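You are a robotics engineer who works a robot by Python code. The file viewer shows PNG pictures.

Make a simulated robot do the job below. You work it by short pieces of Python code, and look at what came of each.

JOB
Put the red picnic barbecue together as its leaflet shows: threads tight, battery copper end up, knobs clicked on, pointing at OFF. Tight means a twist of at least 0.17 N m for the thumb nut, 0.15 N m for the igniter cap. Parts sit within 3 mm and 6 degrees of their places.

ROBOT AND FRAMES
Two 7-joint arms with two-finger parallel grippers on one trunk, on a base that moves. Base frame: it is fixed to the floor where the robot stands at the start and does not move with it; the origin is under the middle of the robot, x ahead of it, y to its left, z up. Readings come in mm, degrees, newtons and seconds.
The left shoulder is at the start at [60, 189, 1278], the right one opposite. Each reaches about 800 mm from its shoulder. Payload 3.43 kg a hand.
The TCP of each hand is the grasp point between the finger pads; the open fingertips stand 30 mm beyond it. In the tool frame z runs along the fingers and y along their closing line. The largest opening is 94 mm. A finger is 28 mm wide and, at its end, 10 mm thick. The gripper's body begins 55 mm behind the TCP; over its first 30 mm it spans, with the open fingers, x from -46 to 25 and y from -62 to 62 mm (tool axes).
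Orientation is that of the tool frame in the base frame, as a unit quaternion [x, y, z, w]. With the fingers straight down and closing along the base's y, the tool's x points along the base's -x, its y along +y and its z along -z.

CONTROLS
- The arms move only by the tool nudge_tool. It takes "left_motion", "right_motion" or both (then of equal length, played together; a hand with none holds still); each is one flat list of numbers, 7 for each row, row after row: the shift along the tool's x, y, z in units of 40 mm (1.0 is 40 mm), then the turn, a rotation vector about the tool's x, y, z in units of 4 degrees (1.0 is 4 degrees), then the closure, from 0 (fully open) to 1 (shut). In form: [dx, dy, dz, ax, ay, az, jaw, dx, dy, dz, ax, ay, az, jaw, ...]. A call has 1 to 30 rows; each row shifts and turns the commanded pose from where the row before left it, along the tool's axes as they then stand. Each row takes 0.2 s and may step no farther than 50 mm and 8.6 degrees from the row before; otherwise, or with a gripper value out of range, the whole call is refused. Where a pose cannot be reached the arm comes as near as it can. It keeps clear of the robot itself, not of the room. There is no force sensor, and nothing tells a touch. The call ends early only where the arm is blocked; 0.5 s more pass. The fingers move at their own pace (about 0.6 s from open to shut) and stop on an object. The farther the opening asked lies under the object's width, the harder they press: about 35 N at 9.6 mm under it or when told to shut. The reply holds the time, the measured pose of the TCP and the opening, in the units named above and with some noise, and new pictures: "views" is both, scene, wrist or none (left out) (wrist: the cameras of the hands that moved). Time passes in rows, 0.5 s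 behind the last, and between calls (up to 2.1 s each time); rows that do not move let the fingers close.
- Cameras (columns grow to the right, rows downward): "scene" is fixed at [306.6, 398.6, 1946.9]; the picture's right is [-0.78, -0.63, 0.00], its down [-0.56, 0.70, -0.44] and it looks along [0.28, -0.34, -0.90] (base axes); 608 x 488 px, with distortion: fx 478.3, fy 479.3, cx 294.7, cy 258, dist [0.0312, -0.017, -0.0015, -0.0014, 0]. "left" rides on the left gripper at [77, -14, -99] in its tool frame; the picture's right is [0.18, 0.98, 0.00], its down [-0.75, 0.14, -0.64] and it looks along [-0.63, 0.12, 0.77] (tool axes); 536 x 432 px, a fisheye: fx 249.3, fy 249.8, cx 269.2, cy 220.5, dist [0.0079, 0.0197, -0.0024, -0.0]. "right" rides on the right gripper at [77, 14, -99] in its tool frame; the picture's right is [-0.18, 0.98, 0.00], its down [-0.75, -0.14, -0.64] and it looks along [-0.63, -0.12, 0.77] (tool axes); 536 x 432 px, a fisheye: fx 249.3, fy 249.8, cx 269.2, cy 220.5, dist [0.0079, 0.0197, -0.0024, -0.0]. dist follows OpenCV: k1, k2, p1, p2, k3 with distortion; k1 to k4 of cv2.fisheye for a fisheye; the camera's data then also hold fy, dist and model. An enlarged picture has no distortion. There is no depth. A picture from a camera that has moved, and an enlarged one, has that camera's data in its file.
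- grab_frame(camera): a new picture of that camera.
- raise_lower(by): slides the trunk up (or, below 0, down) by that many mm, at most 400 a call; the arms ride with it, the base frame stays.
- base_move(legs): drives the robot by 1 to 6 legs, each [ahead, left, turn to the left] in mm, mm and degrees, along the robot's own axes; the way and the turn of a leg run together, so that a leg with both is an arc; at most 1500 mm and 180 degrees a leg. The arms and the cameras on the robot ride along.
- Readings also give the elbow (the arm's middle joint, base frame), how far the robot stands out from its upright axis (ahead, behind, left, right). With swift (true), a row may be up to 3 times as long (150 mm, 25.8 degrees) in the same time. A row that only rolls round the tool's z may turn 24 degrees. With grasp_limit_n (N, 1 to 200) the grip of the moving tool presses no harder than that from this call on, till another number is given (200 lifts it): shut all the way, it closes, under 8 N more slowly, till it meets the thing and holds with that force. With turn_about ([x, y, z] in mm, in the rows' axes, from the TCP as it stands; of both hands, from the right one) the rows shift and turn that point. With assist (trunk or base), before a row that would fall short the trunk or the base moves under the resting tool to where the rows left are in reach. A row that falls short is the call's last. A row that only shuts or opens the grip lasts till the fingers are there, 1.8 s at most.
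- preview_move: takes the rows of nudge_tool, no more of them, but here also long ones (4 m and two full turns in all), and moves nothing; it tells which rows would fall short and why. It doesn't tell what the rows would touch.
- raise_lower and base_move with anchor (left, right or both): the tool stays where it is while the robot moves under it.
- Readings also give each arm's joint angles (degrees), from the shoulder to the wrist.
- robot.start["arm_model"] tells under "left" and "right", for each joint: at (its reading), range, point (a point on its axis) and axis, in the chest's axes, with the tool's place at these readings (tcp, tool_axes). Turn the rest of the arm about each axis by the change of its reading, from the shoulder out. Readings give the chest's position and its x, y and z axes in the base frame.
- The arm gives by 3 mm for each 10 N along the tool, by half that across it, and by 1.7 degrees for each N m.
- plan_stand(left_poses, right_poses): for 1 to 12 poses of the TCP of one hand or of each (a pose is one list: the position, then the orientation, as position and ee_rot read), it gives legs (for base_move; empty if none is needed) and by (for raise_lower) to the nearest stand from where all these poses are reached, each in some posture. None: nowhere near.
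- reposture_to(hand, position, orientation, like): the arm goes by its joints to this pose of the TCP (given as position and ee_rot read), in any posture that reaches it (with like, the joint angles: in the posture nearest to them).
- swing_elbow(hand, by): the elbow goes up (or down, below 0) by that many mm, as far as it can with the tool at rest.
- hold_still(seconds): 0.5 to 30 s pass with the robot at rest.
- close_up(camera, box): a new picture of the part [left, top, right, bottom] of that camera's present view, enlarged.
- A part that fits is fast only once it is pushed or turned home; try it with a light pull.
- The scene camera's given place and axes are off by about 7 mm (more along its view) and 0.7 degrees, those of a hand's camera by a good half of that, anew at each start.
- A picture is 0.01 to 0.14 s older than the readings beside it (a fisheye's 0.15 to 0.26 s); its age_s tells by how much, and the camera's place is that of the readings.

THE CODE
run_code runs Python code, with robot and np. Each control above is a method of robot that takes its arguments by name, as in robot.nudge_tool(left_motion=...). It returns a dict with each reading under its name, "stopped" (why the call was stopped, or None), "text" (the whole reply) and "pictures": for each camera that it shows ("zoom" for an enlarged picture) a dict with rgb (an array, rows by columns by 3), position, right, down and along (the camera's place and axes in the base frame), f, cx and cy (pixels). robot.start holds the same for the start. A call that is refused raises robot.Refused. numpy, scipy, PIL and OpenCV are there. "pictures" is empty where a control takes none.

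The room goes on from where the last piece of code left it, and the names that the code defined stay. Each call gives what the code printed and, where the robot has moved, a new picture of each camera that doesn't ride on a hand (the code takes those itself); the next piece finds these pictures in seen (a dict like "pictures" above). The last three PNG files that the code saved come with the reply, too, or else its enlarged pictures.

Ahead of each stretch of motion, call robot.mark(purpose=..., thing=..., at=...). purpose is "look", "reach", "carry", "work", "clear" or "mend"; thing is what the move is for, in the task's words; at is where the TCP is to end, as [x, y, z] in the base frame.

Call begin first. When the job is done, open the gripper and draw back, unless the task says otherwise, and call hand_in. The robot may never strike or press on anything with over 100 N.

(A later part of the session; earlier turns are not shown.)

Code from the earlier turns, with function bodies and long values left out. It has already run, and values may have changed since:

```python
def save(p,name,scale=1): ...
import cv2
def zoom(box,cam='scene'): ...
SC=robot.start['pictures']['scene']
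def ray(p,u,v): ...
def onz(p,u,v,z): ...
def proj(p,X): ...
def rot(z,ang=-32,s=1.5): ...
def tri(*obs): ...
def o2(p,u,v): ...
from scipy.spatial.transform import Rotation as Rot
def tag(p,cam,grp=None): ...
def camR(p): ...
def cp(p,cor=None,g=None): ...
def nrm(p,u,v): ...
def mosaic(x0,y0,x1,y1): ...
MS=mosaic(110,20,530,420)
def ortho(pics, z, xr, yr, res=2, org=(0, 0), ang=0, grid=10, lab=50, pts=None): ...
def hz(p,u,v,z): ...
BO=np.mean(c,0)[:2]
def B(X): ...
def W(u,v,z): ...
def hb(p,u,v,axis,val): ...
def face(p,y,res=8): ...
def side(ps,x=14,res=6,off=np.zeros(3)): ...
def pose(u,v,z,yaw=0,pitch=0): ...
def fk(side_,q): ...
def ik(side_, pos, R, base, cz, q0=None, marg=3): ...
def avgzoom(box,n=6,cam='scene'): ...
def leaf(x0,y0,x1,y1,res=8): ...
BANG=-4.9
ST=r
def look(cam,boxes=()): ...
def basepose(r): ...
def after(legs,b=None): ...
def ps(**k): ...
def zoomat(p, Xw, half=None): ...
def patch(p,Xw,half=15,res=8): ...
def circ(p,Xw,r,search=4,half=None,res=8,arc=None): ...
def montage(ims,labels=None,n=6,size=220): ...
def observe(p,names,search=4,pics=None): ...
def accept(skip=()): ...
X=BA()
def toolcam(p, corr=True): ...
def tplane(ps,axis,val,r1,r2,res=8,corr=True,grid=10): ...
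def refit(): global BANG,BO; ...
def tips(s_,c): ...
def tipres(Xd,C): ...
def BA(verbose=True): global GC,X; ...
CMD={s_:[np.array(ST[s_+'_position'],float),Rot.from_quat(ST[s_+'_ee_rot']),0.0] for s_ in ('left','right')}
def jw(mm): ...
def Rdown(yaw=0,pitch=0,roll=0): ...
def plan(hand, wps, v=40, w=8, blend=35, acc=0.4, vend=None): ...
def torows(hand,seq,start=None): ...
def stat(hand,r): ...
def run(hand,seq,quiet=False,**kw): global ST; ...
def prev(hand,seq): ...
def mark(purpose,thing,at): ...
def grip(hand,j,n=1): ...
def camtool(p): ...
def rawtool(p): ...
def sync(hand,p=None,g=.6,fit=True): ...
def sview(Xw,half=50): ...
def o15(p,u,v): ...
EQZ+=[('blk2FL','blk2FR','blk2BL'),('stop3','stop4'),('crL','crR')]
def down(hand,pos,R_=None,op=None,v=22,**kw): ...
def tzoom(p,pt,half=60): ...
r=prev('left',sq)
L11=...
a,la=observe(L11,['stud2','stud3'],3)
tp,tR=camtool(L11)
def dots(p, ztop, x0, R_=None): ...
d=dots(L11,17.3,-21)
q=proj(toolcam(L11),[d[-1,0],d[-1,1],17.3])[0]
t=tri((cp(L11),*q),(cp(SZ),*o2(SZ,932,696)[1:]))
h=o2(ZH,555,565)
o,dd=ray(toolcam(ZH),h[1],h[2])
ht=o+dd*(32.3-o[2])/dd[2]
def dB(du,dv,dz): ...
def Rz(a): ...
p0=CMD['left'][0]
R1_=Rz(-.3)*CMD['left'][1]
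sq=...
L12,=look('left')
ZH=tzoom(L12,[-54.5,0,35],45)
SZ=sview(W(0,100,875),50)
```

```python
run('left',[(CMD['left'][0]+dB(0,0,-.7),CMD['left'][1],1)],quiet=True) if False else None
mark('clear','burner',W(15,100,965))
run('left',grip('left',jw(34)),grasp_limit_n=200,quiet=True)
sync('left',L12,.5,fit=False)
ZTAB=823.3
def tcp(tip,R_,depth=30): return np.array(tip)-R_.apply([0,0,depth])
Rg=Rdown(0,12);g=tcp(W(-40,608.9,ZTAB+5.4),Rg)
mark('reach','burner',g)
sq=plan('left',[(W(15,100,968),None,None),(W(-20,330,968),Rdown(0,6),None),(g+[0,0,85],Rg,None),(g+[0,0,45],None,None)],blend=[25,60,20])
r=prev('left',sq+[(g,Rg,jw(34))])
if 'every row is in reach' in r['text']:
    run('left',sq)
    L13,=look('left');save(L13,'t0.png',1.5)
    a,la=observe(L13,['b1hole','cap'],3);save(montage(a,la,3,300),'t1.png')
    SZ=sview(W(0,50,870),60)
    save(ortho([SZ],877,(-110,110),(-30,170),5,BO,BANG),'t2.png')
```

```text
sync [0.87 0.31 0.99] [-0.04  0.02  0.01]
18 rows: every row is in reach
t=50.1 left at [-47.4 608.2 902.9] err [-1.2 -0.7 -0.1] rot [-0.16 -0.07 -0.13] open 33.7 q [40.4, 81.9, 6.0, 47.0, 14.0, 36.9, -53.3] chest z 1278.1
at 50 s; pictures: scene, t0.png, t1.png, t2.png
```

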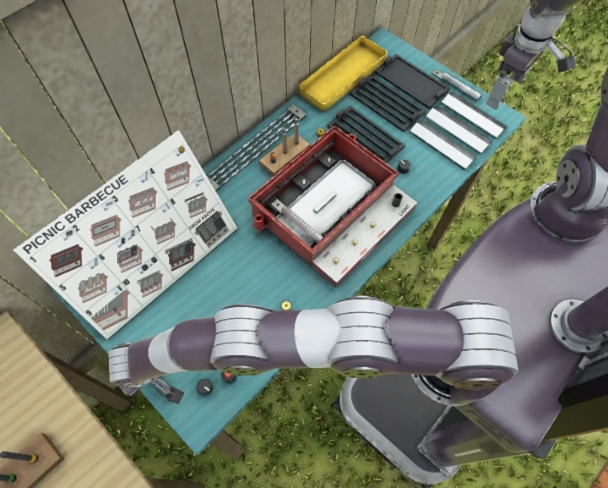

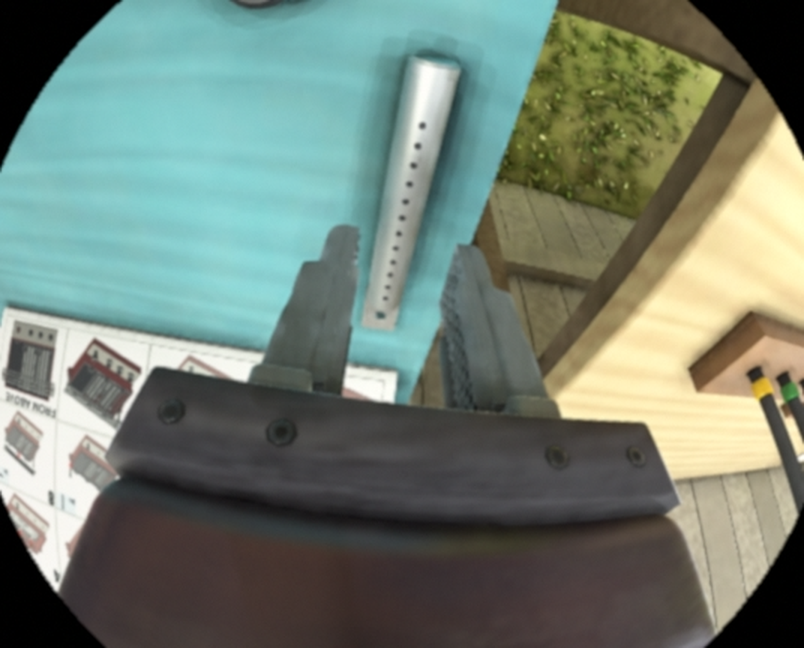

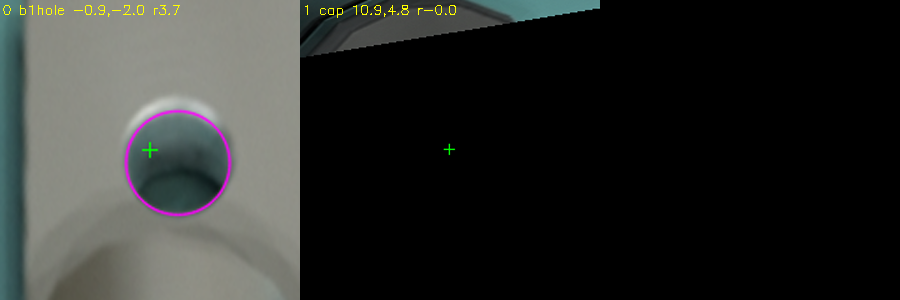

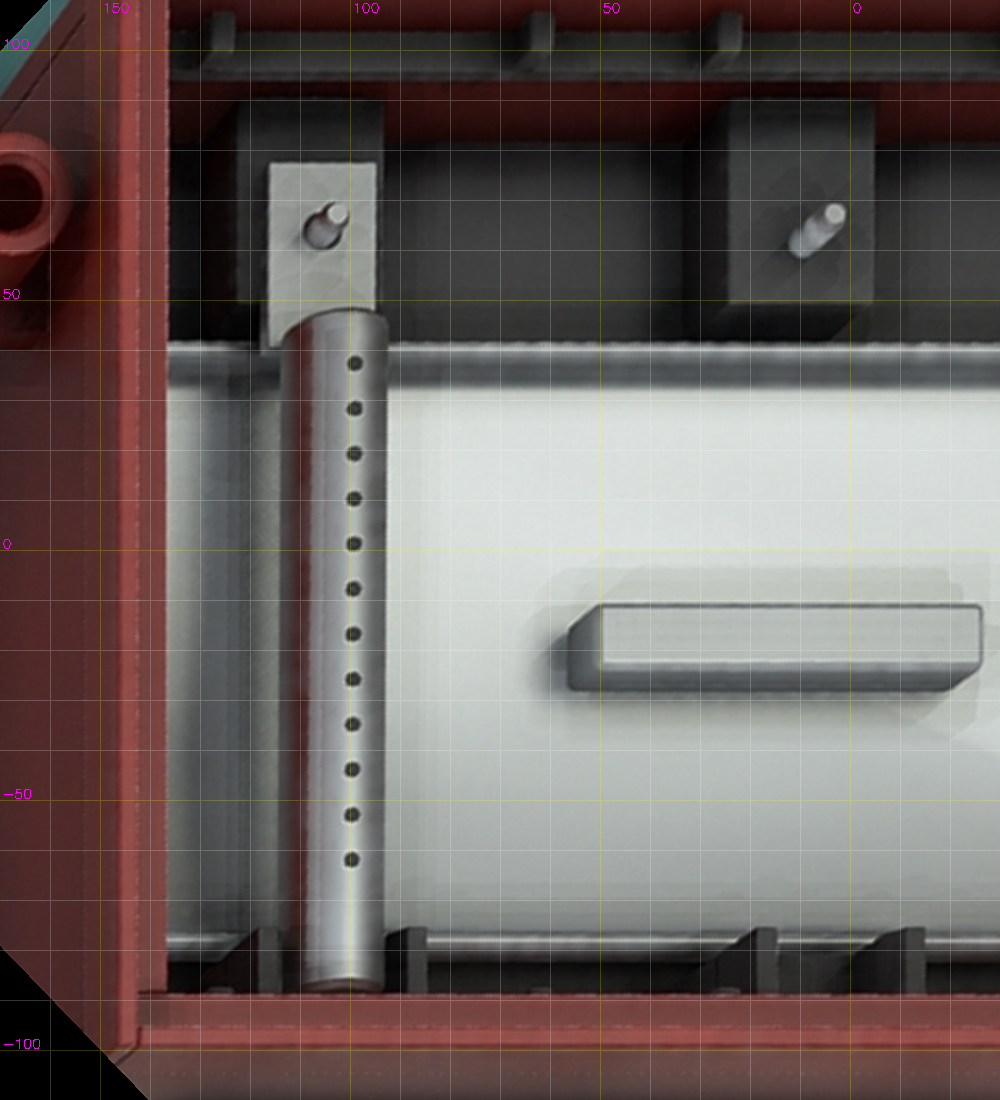

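```python
accept(skip=(1,));BA(['b1hole'])
sync('left',L13,.5)
hb1=B(X['b1hole']);ZTAB=hb1[2]-2.7
g=tcp(W(-40,hb1[1],ZTAB+5.4),Rg)
down('left',g,Rg,27,quiet=True)
run('left',grip('left',1),grasp_limit_n=22)
L14,=look('left')
def held_dots(p,Rw,ztop_w,u_first,tpos):
    # dots of a level burner, found on the level plane through its top; returned in the tool frame
    q=dict(p);t=toolcam(p);q['position']=tpos+Rw.apply(t['position']);q['right'],q['down'],q['along']=Rw.apply([t['right'],t['down'],t['along']])
    out=[]
    for k in (0,2,4,7,9,11):
        Xw=u_first+dB(-9.08*k,0,0);Xw[2]=ztop_w;z=tzoom(p,Rw.inv().apply(Xw-tpos),45)
        tz=toolcam(z);zz=dict(z);zz['position']=q['position'];zz['right'],zz['down'],zz['along']=q['right'],q['down'],q['along']
        uu,vv=np.meshgrid(np.arange(-4,4,.05),np.arange(-4,4,.05));Pw=Xw+np.outer(uu.ravel(),dB(1,0,0))+np.outer(vv.ravel(),dB(0,1,0))
        m=proj(zz,Pw).reshape(160,160,2).astype(np.float32);im=cv2.remap(z['rgb'],m[...,0],m[...,1],cv2.INTER_CUBIC).mean(2)
        mk=im<(im.min()+np.median(im))/2;n,lab,st,ce=cv2.connectedComponentsWithStats(mk.astype(np.uint8));i=1+np.argmin(np.linalg.norm(ce[1:]-80,axis=1)+1e3*(st[1:,4]<600))
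        out.append([k,*Rw.inv().apply(Xw+dB(ce[i][0]/20-4,ce[i][1]/20-4,0)-tpos),st[i][4]])
    out=np.array(out);ok=(out[:,4]>1800)&(out[:,4]<4200);o=out[ok]
    A_=np.polyfit(o[:,0],o[:,1:4],1);sc=9.08/np.linalg.norm(A_[0]);c=t['position']
    d0=c+(A_[1]-c)*sc;ax=-A_[0]/np.linalg.norm(A_[0]);up=Rw.inv().apply([0,0,1])
    print('dots ok',ok,'scale',round(sc,4),'first dot',d0.round(2),'axis',ax.round(4))
    return d0+ax*32.8-up*15.4,ax
ht,ax=held_dots(L14,Rg,ZTAB+18,X['b1hole']+dB(-33.5,0,0),g)
print(ht.round(1),B(g+Rg.apply(ht)).round(1))
save(L14,'t0.png',1.5)
```

```text
scene [ 2.54  4.01 15.55 -0.17 -0.38  0.05] [2.62 2.47 1.51 0.11 0.12 0.07]
left [ 0.6   2.11  6.78  0.04 -0.18  0.19] [0.28 0.33 0.87 0.1  0.07 0.07]
right [-1.87 -3.64  8.49  0.03 -0.24 -0.17] [0.34 0.37 0.94 0.13 0.1  0.08]
box [ 696.4 -192. ] -4.96 last groups [[-0.62, 0.47, -0.32, -0.02, -0.03, 0.0], [1.11, 0.47, 0.07, -0.02, 0.05, 0.0]]
b1hole [ 49.1 608.2 825.8] [0.7 0.1 0.  0. ] [0.6 0.5 0.9]
sync [-0.45 -0.    0.27] [-0.09 -0.08 -0.05]
t=52.5 left at [-46.6 607.2 857.3] err [-0.4 -1.  -0.6] rot [ 0.06 -0.19 -0.1 ] open 19.0 q [40.2, 92.3, 3.3, 38.3, 13.4, 37.8, -52.4] chest z 1278.0 
dots ok [False False  True  True  True  True] scale 0.9957 first dot [-5.647e+01  2.000e-02  2.871e+01] axis [-9.781e-01  9.000e-04  2.079e-01]
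[-85.4   0.   50.6] [ 47.8 608.2 826.1]
at 53 s; pictures: scene, t0.png
```

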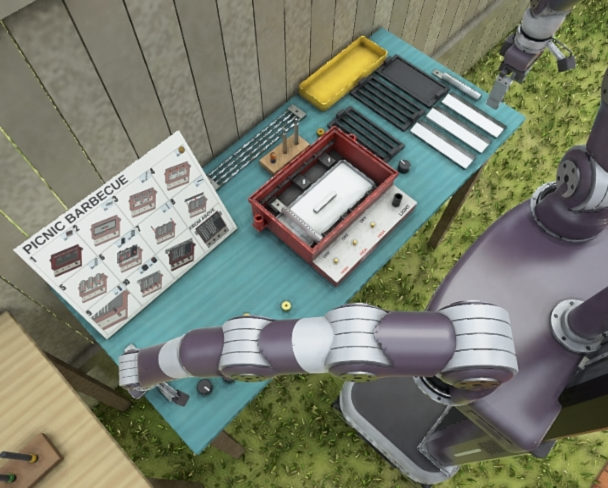

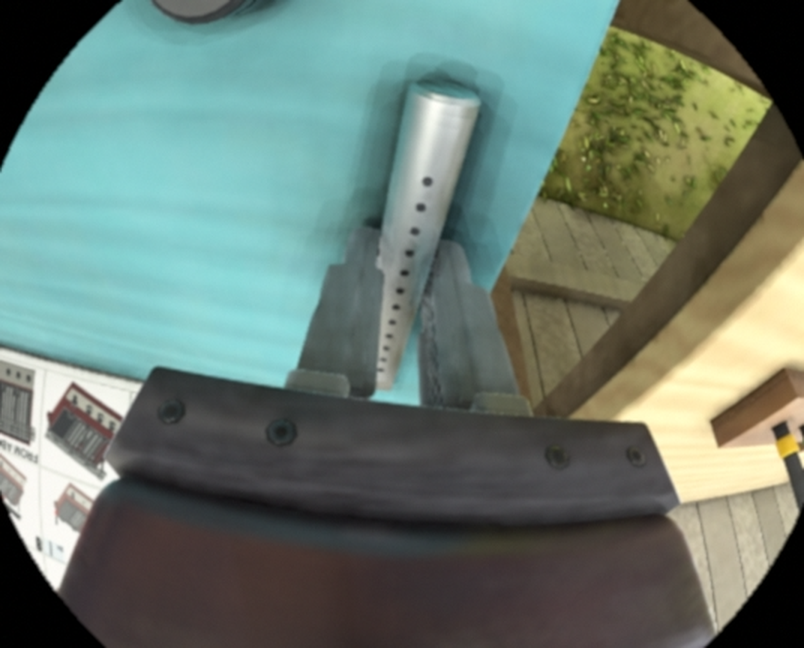

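```python
ht=ht+ax*.5
Rg=Rdown(0,12)
hov=X['stud2']+[0,0,10]-Rg.apply(ht)
mark('carry','burner',hov-[0,0,20])
sq=plan('left',[(CMD['left'][0]+dB(0,-5,80),None,None),(W(-35,300,972),None,None),(np.r_[hov[:2],972],Rg,None),(hov,None,None)],blend=[25,60,20],v=38)
r=prev('left',sq)
if 'every row is in reach' in r['text']:
    run('left',sq)
    L15,=look('left');save(L15,'t0.png',1.5)
    a,la=observe(L15,['stud1','stud3'],3);save(montage(a,la,2,300),'t1.png')
    SZ=sview(W(10,0,875),50);save(SZ,'t2.png',2)
```

```text
21 rows: every row is in reach
t=57.9 left at [-24.2  -0.  911.5] err [ 0.3 -0.  -1.5] rot [ 0.06 -0.06  0.01] open 19.0 q [-32.8, 70.2, 10.3, 67.6, -16.4, 22.2, 45.4] chest z 1278.1
at 58 s; pictures: scene, t0.png, t1.png, t2.png
```

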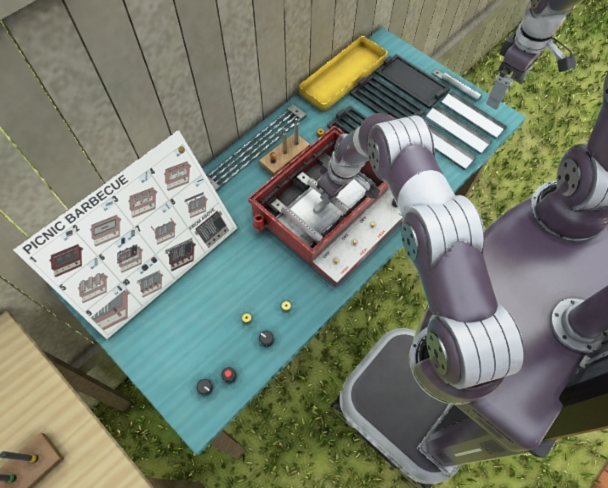

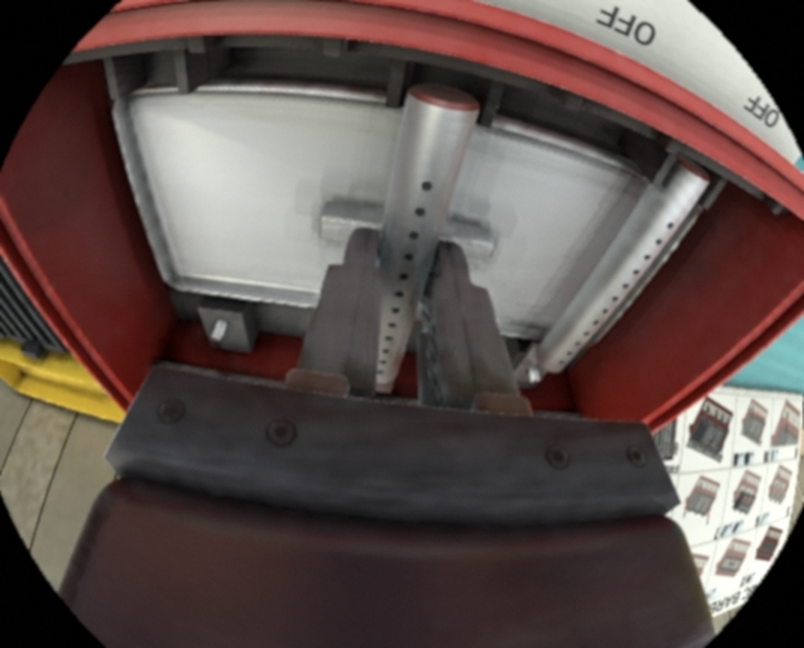

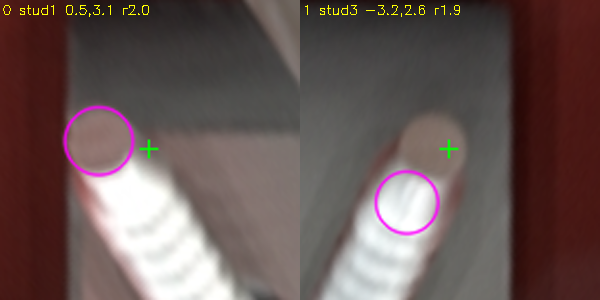

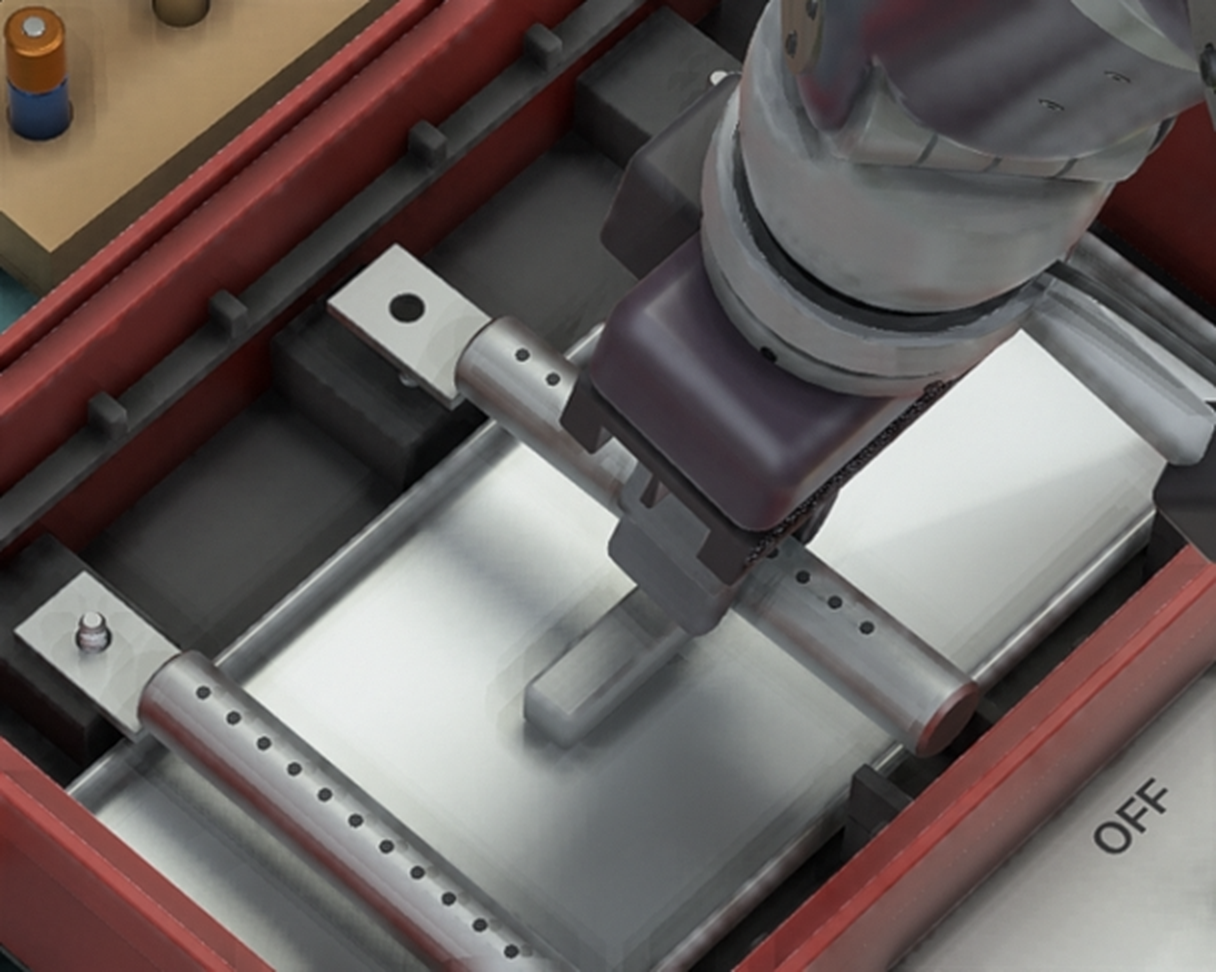

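```python
accept(skip=(1,))
X['stud3']=X['stud3']+dB(0,1,0);a,la=observe(L15,['stud3'],1.2);accept();BA(['stud1','stud2','stud3'])
def blob(p,u,v,r=10):
    # centre of the dark spot near (u,v)
    im=p['rgb'].astype(float).mean(2);x0=int(round(u))-r;y0=int(round(v))-r;s=cv2.resize(im[y0:y0+2*r+1,x0:x0+2*r+1],None,fx=4,fy=4,interpolation=cv2.INTER_CUBIC)
    mk=s<(s.min()+np.median(s))/2;n,lab,st,ce=cv2.connectedComponentsWithStats(mk.astype(np.uint8));i=1+np.argmin(np.linalg.norm(ce[1:]-s.shape[0]/2,axis=1)+1e3*(st[1:,4]<30))
    return x0+(ce[i][0]+.5)/4-.5,y0+(ce[i][1]+.5)/4-.5
tp,tR=camtool(L15);print(B(tp).round(1))
Z1=zoomat(L15,tp+tR.apply([-56,0,29]));Z2=zoomat(L15,tp+tR.apply([41,0,8]))
save(np.hstack([Z1['rgb'],Z2['rgb']]),'t0.png',1.5);save(montage(a,la,1,300),'t1.png')
print(proj(cp(Z1),tp+tR.apply([-56.5,0,28.7]))*1.5,proj(cp(Z2),tp+tR.apply([41.2,0,7.9]))*1.5)
```

```text
scene [ 1.87  4.24 16.54 -0.17 -0.36  0.04] [2.53 2.49 1.44 0.11 0.12 0.06]
left [ 0.66  2.02  7.44  0.05 -0.2   0.18] [0.28 0.33 0.82 0.1  0.07 0.07]
right [-2.   -3.66  9.13  0.06 -0.18 -0.17] [0.33 0.37 0.89 0.13 0.09 0.08]
box [ 696.1 -191.3] -4.95 last groups [[1.13, 0.32, 0.07, -0.02, 0.05, 0.0], [-0.97, -0.21, 0.81, 0.02, -0.05, -0.02]]
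stud3 [  70.  -100.1  871.2] [0.6 0.2 0.1 0.1 0. ] [0.7 0.8 0.9]
stud2 [ 69.9  -0.  871.3] [1.  0.1 0.3 0.1 0.1 0.1] [0.6 0.5 0.8]
stud1 [ 70.  100.1 871.3] [0.2 0.3 0.  0.1] [0.6 0.5 0.8]
[-23.4  -1.1 912.4]
[[413.51451324 402.68787793]] [[396.91390321 432.44987649]]
at 58 s; pictures: t0.png, t1.png
```

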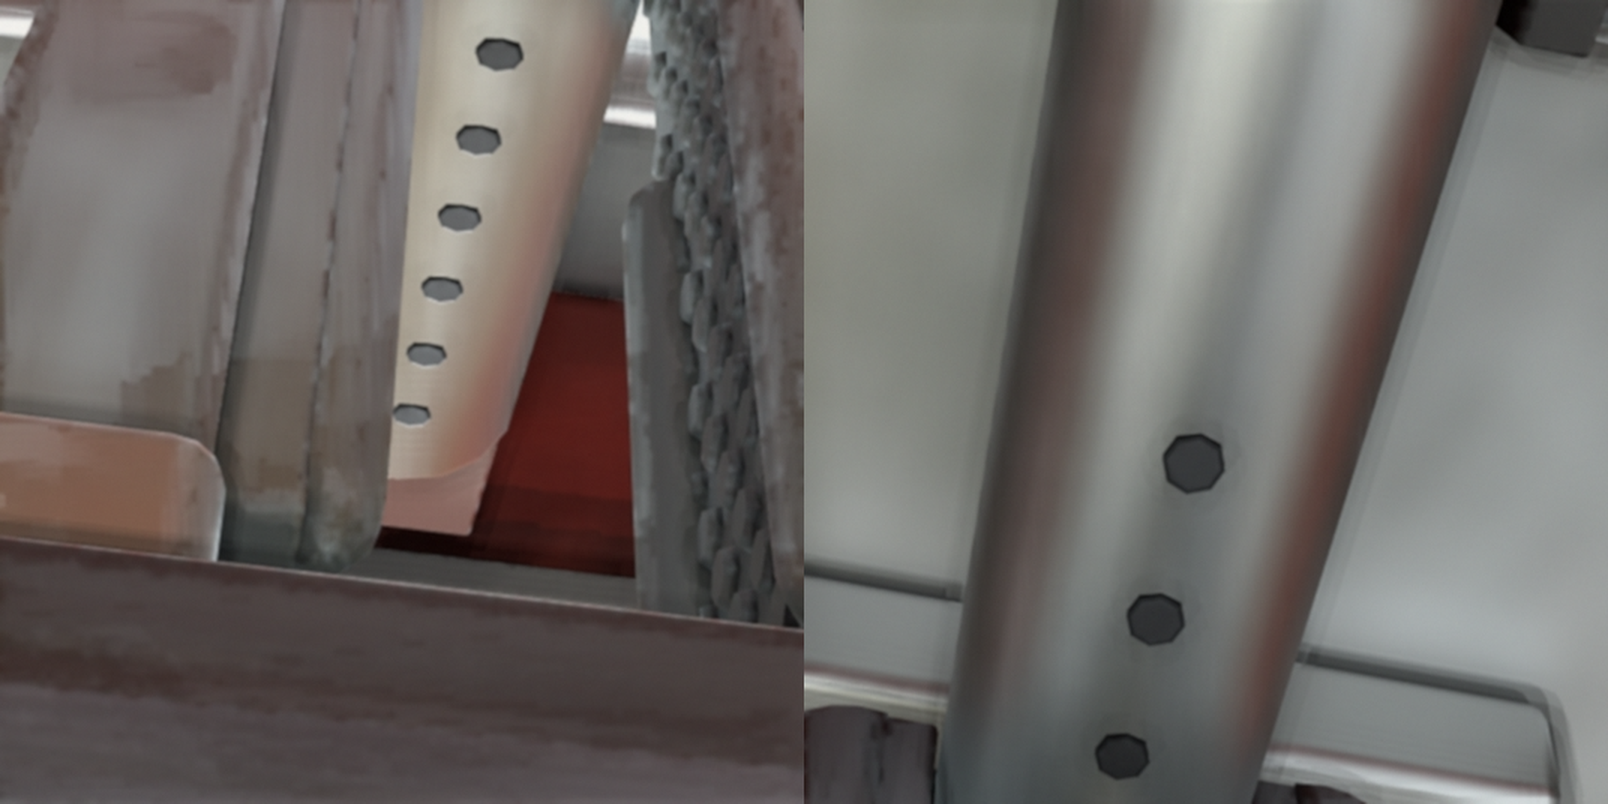

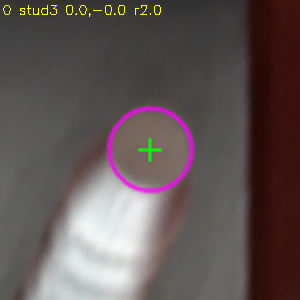

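```python
def c_(o): return (cp(o[0]),o[1],o[2])
d1=tri(c_(o15(Z1,411,414)),c_((SZ,*blob(SZ,261,177,7))));d2=tri(c_(o15(Z2,1193.5-804,463)),c_((SZ,*blob(SZ,433,314,7))))
print(B(d1[0]),d1[1],B(d2[0]),d2[1],np.linalg.norm(d1[0]-d2[0]))
hu=blob(SZ,203,154,14)
zh=d1[0][2]+(d1[0][2]-d2[0][2])*.333-15.4
print('hole',B(onz(cp(SZ),*hu,zh)).round(2))
# the seated burner, for comparison
e1=onz(cp(SZ),*blob(SZ,101.5,346,7),876.2);e2=onz(cp(SZ),*blob(SZ,255.5,475.5,7),876.2);print(B(e1).round(1),B(e2).round(1),B(X['blk2FL']))
```

```text
[ 38.92417178  -1.10004256 896.3       ] [0.2, 0.2] [-59.95915458  -0.93340265 895.3       ] [0.1, 0.1] 98.8885230954533
hole [ 7.2370e+01 -4.0000e-01  8.8123e+02]
[ 37.7  98.5 876.2] [-52.5  99.  876.2] [ 58.34310296  14.21888314 858.17654191]
at 58 s; pictures: none, as the robot has not moved
```

```python
def lower(hand,du,dv,dzs,dyaw=0,**kw):
    p0=CMD[hand][0];R1_=Rz(dyaw)*CMD[hand][1];j=CMD[hand][2]
    return run(hand,[(p0+dB(du,dv,-z),R1_,j) for z in dzs],**kw)
lower('left',-2.2,.8,[2,5,10,15,18.5,20])
SZ=sview(W(10,0,875),50);save(SZ,'t2.png',1.5)
```

```text
t=59.4 left at [-26.5  -1.5 893. ] err [-0.1 -1.7 -0. ] rot [0.17 0.16 0.14] open 18.9 q [-32.8, 73.1, 10.3, 65.3, -16.4, 21.8, 45.4] chest z 1277.9
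at 59 s; pictures: scene, t2.png
```

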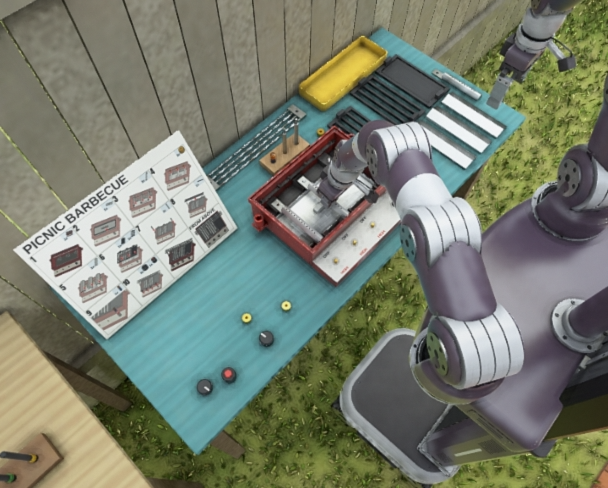

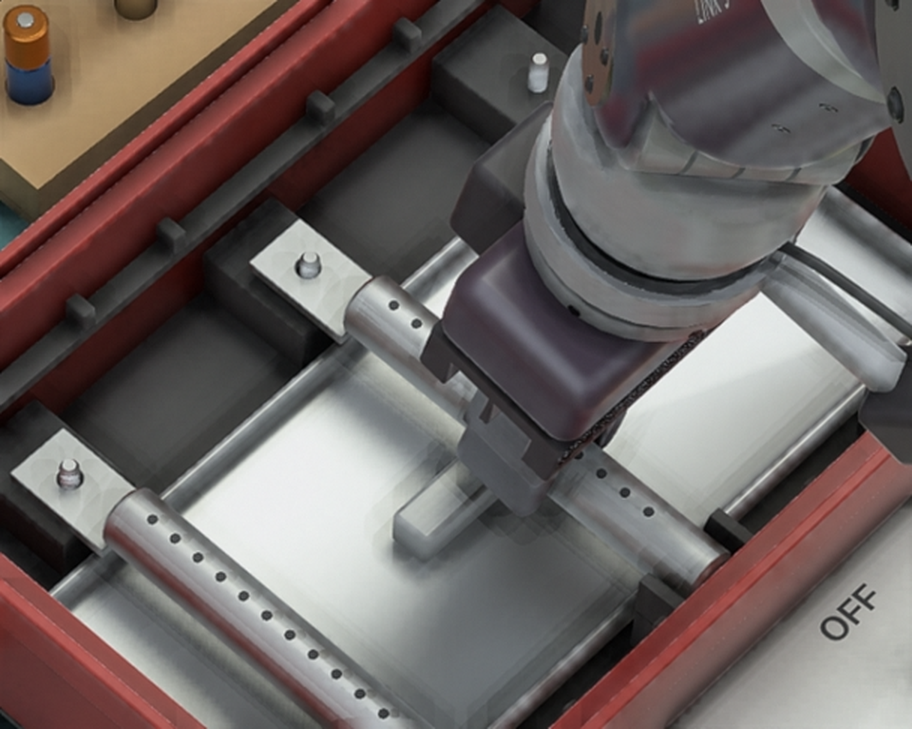

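```python
mark('clear','burner',W(-250,430,1120))
run('left',grip('left',jw(34)),grasp_limit_n=200,quiet=True)
sq=plan('left',[(CMD['left'][0]+dB(-10,0,95),None,None),(W(-250,430,1120),Rdown(2),None)],blend=40,v=45)
r=prev('left',sq)
if 'every row is in reach' in r['text']: run('left',sq)
SZ=sview(W(0,50,870),60)
save(ortho([SZ],877,(-110,110),(-30,170),4,BO,BANG),'t2.png')
SB=tag(zoom([320,290,560,488]),'scene','s')
bp=basepose(ST);save(ortho([SB],200,(-350,350),(-350,350),1.3,bp[:2],bp[2],grid=50,lab=100),'t1.png')
save(ortho(MS,823,(-300,-180),(-700,700),1.1,BO,BANG,grid=10,lab=100),'t0.png')
```

```text
15 rows: every row is in reach
t=63.6 left at [-247.   429.9 1120. ] err [ 3.  -0.1  0. ] rot [0.12 0.11 0.09] open 34.1 q [35.6, 15.7, 13.2, 125.9, -0.2, 25.1, -35.4] chest z 1280.1
at 64 s; pictures: scene, t2.png, t1.png, t0.png
```

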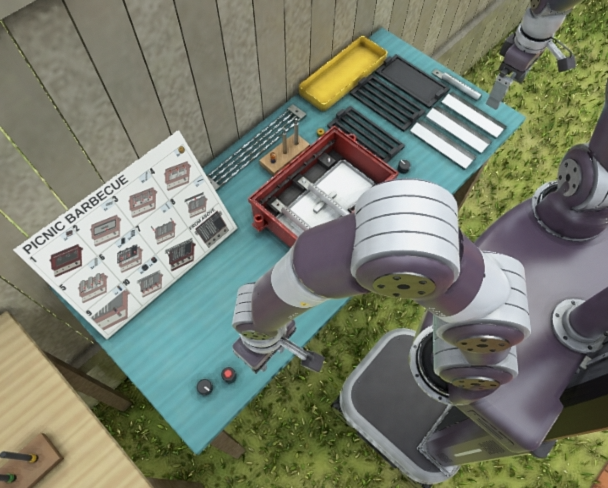

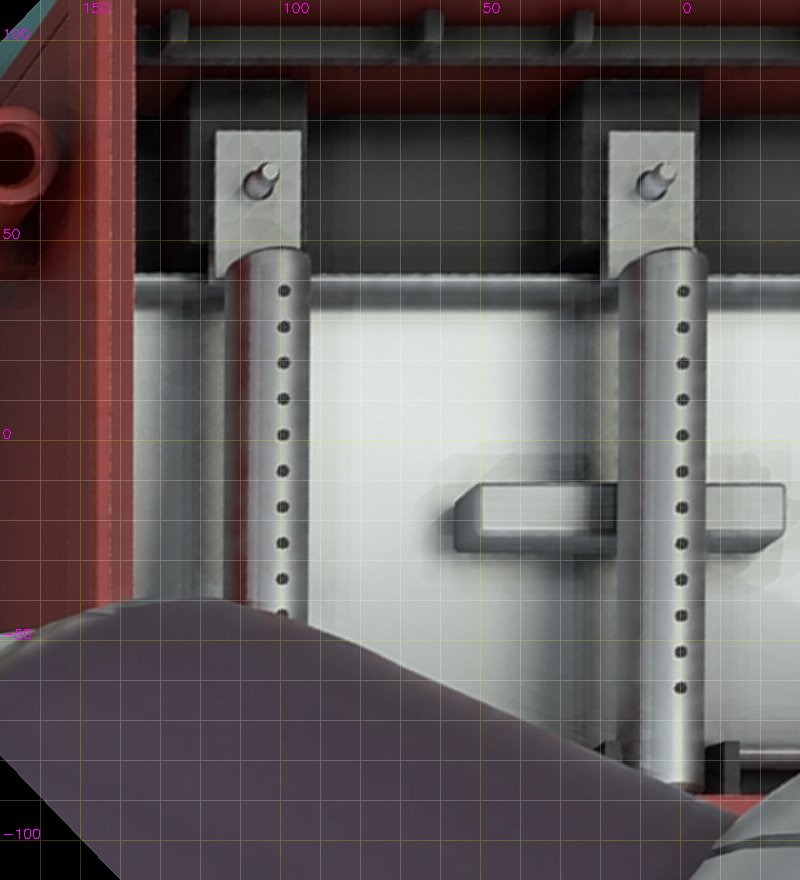

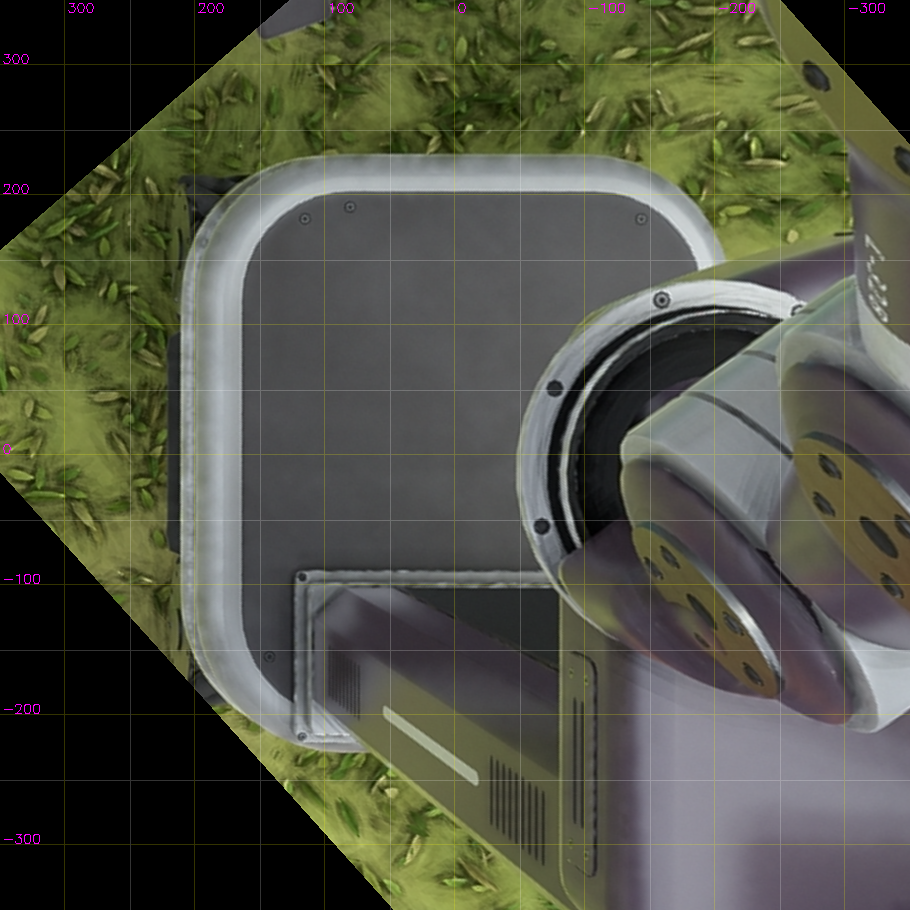

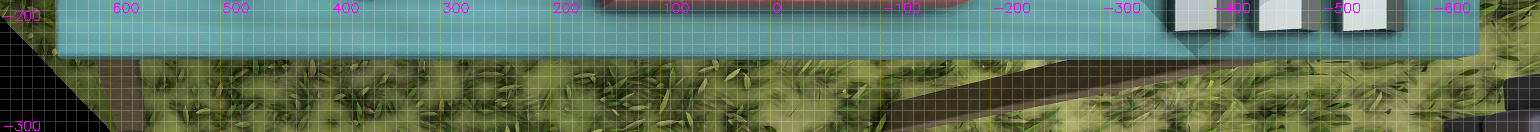

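```python
def drive(u,v,h):
    global ST
    b=basepose(ST);t=W(u,v,0);th=BANG+h-b[2];D=Rz(-b[2]-th/2).apply([t[0]-b[0],t[1]-b[1],0])/np.sinc(np.radians(th/2)/np.pi)
    print('leg',D.round(0),round(th,1))
    r=robot.base_move(legs=[[float(D[0]),float(D[1]),float(th)]]);ST=r
    print(r['time_s'],r['stopped'],after([]))
    for s_ in CMD: CMD[s_]=[np.array(r[s_+'_position'],float),Rot.from_quat(r[s_+'_ee_rot']),CMD[s_][2]]
    return r
print(after([]))
b2=[*W(-510,-45,0)[:2],BANG+50]
for q in [pose(-25,-603,858,0,15),pose(168,-173,858),pose(70,100,893,25),pose(70,-100,893,-25),pose(-90,367,858),pose(-110,-542,858),pose(5,-519,865,90),pose(107,-397,858),pose(184,2,890),pose(184,-43,1010),pose(59,176,990)]:
    print(B(q[:3]).round(0),ik('right',q[:3],Rot.from_quat(q[3:]),b2,1278))
```

```text
(array([-536.,   57.]), np.float64(2.1))
[ -25. -603.  858.] (array([113., 101.,  -6.,  34.,  19.,  45., -75.]), 0.0)
[ 168. -173.  858.] (array([56., 86., -1., 61., -0., 34., -6.]), 0.0)
[ 70. 100. 893.] (array([21., 59., 34., 58., -0., 29.,  4.]), 0.0)
[  70. -100.  893.] (array([47., 57., 25., 83., -0., 15., 28.]), 0.0)
[-90. 367. 858.] (array([-14., 102., -12.,  40.,   0.,  50.,  64.]), 0.0)
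[-110. -542.  858.] (array([112.,  67.,  20.,  79.,   9.,  -0., -71.]), 46.4)
[   5. -519.  865.] (array([ 100.,   99.,  -23.,   64.,   -0.,   40., -140.]), 0.0)
[ 107. -397.  858.] (array([ 82.,  91.,  -6.,  57.,  -0.,  38., -32.]), 0.0)
[184.   2. 890.] (array([36., 77., 23., 33., -0., 47., 14.]), 0.0)
[ 184.  -43. 1010.] (array([41., 57., 18., 58., -0., 47.,  9.]), 0.0)
[ 59. 176. 990.] (array([12., 54., 21., 67., -0., 39., 38.]), 0.0)
at 64 s; pictures: none, as the robot has not moved
```

```python
mark('reach','burner',W(27,-85,1133))
r=drive(-510,-45,50);print(r['text'])
R2,=look('right');save(R2,'t0.png',2)
```

```text
leg [ -22. -106.    0.] 47.9
69.5 stopped in leg 1: the robot was blocked (the scanner: something stands in the base's way); the commanded pose is now the measured one (array([-535.,   11.]), np.float64(21.9))
time_s: 69.5
left_position: [345.8, 301.3, 1120.6]
left_ee_rot: [-0.147, 0.989, 0.001, -0.001]
left_opening: 34.1
left_joint angles: [35.7, 15.7, 13.2, 125.9, -0.3, 25.1, -35.3]
left_elbow: [254.3, 184.9, 1555.7]
right_position: [593.6, -462.1, 1132.8]
right_ee_rot: [-0.148, 0.989, 0.0, -0.001]
right_opening: 94.0
right_joint angles: [44.4, 15.9, 22.5, 105.3, -0.1, 36.3, -44.3]
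right_elbow: [427.0, -372.4, 1533.4]
trunk travel left (down, up): [-853.0, 137.0]
robot x, y, heading: [165.7, -133.5, 17.0]
stands out: [371.0, 251.0, 414.0, 501.0]
chest position: [164.5, -133.8, 1280.5]
chest axes: [[0.9564, 0.292, -0.0009], [-0.292, 0.9564, 0.0002], [0.001, 0.0001, 1.0]]
stopped in leg 1: the robot was blocked (the scanner: something stands in the base's way); the commanded pose is now the measured one
at 69 s; pictures: scene, t0.png
```

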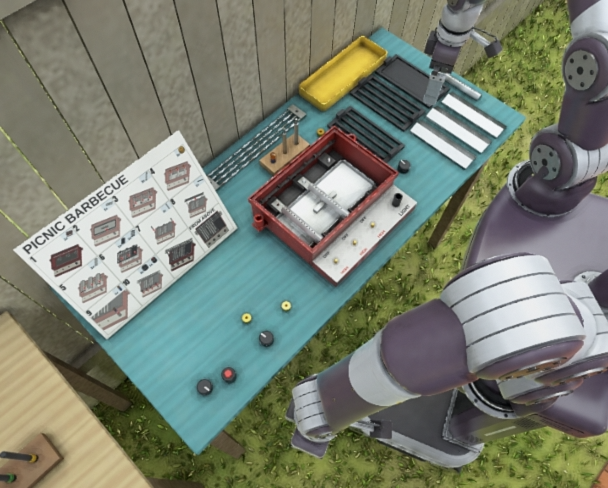

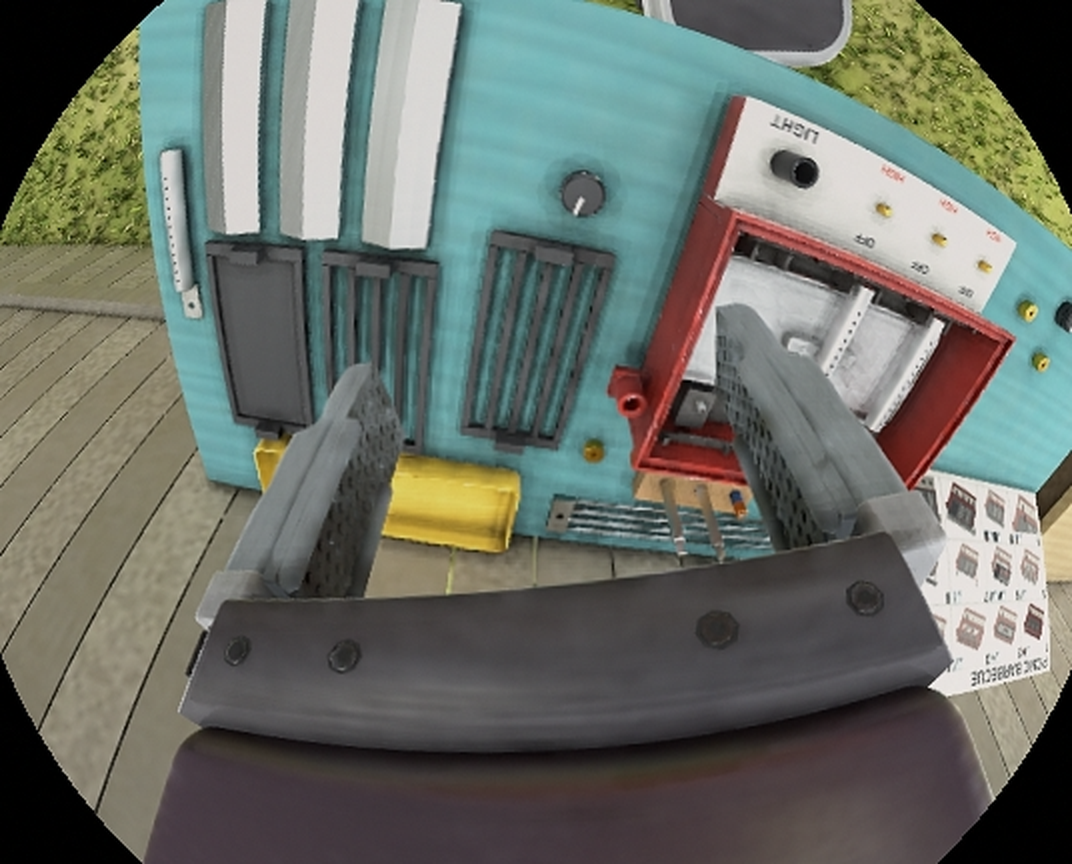

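```python
a,la=observe(R2,['b3hole','nut3','knobR','ign','stem1','stem2','stem3','stud3','rackR','post1','post2','sockR'],5) if False else ([],[])
X['b3hole']=W(67,-606,826);X['sockR']=W(59,-176,900.5);X['batt']=W(185,2,876)
a,la=observe(R2,['b3hole','nut3','knobR','ign','stem3','stud3','rackR','sockR','post1','post2'],5)
b,lb=observe(SC,['b3hole'],5,MS)
save(montage(a+b,la+lb,6),'t0.png')
R2z=[zoomat(R2,W(-110,-466,830),130),zoomat(R2,W(100,-500,830),110),zoomat(R2,W(70,-260,830),100),zoomat(R2,W(270,-100,830),100)]
mark('reach','burner',W(10,-100,1133))
r=drive(-540,-46,52)
```

```text
leg [-39. -43.   0.] 30.1
71.8 stopped in leg 1: the robot was blocked (the scanner: something stands in the base's way); the commanded pose is now the measured one (array([-534.,   11.]), np.float64(21.9))
at 72 s; pictures: scene, t0.png
```

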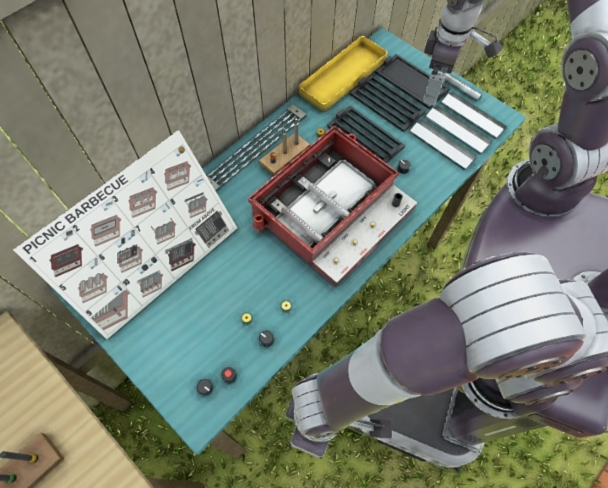

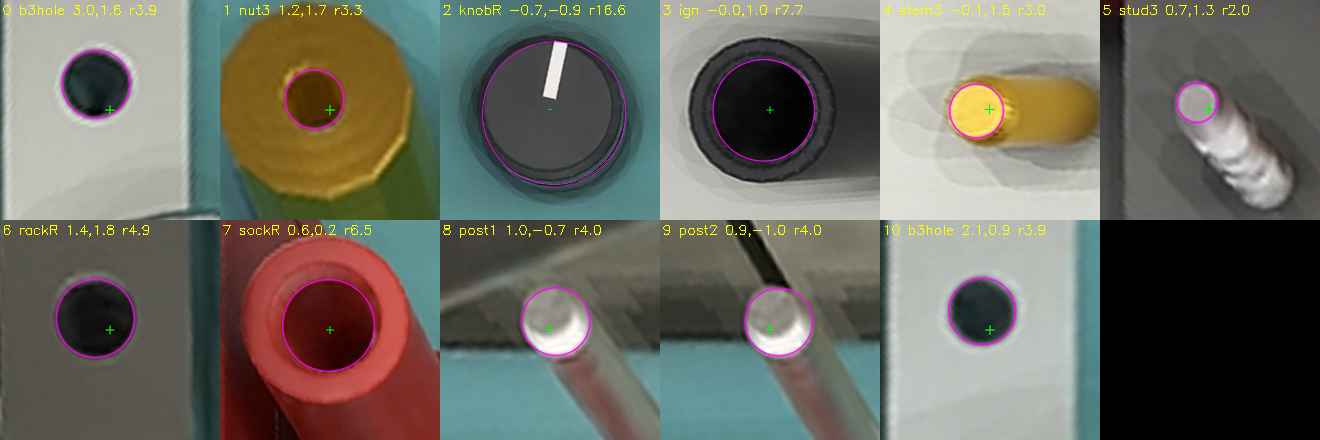

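```python
accept();EQZ.append(('b1hole','b3hole'));EQZ.append(('sockL','sockR'))
b=basepose(ST);t=W(-572,-76,0);D=Rz(-b[2]).apply([t[0]-b[0],t[1]-b[1],0]);print(D)
r=robot.base_move(legs=[[float(D[0]),float(D[1]),0.],[0.,0.,float(BANG+58-b[2])]]);ST=r
print(r['time_s'],r['stopped'],after([]))
for s_ in CMD: CMD[s_]=[np.array(r[s_+'_position'],float),Rot.from_quat(r[s_+'_ee_rot']),CMD[s_][2]]
print(B(CMD['right'][0]),B(CMD['left'][0]))
R3,=look('right');save(R3,'t0.png',2)
```

```text
[-67.77370545 -66.81742554   0.        ]
74.8 None (array([-573.,  -75.]), np.float64(58.2))
[ -35.2605943   -39.24477328 1132.1       ] [-722.7837725   370.44814761 1119.        ]
at 75 s; pictures: scene, t0.png
```

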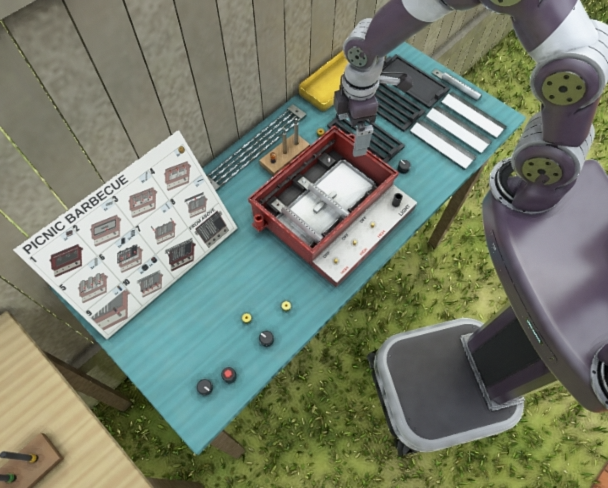

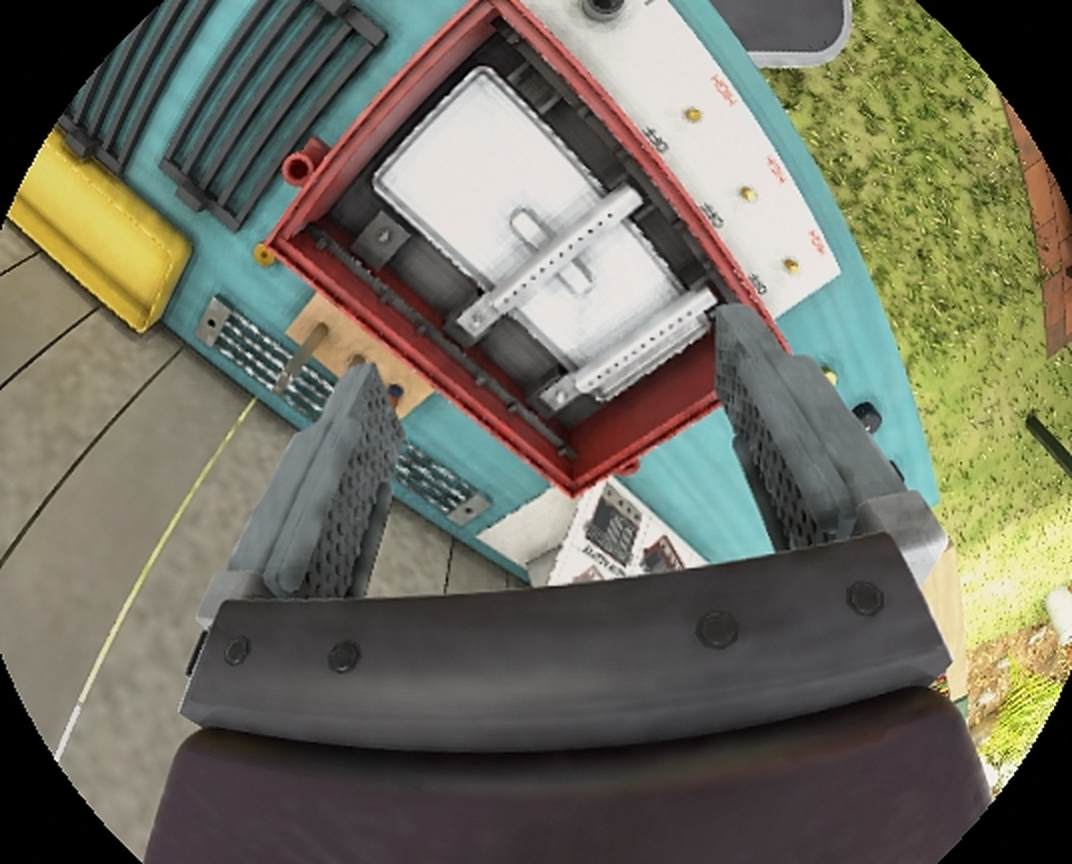

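```python
X['rackL']=W(268,167,832.5)
a,la=observe(R3,['nut3','ign','stem1','stem2','stem3','stud3','stud2','stud1','rackR','rackL','sockR','post2'],4)
save(montage(a,la,6),'t0.png')
R3z=[zoomat(R3,W(270,-120,830),70),zoomat(R3,W(270,130,830),70)]
save(np.hstack([R3z[0]['rgb'],R3z[1]['rgb']]),'t1.png',1.5)
```

```text
at 75 s; pictures: t0.png, t1.png
```

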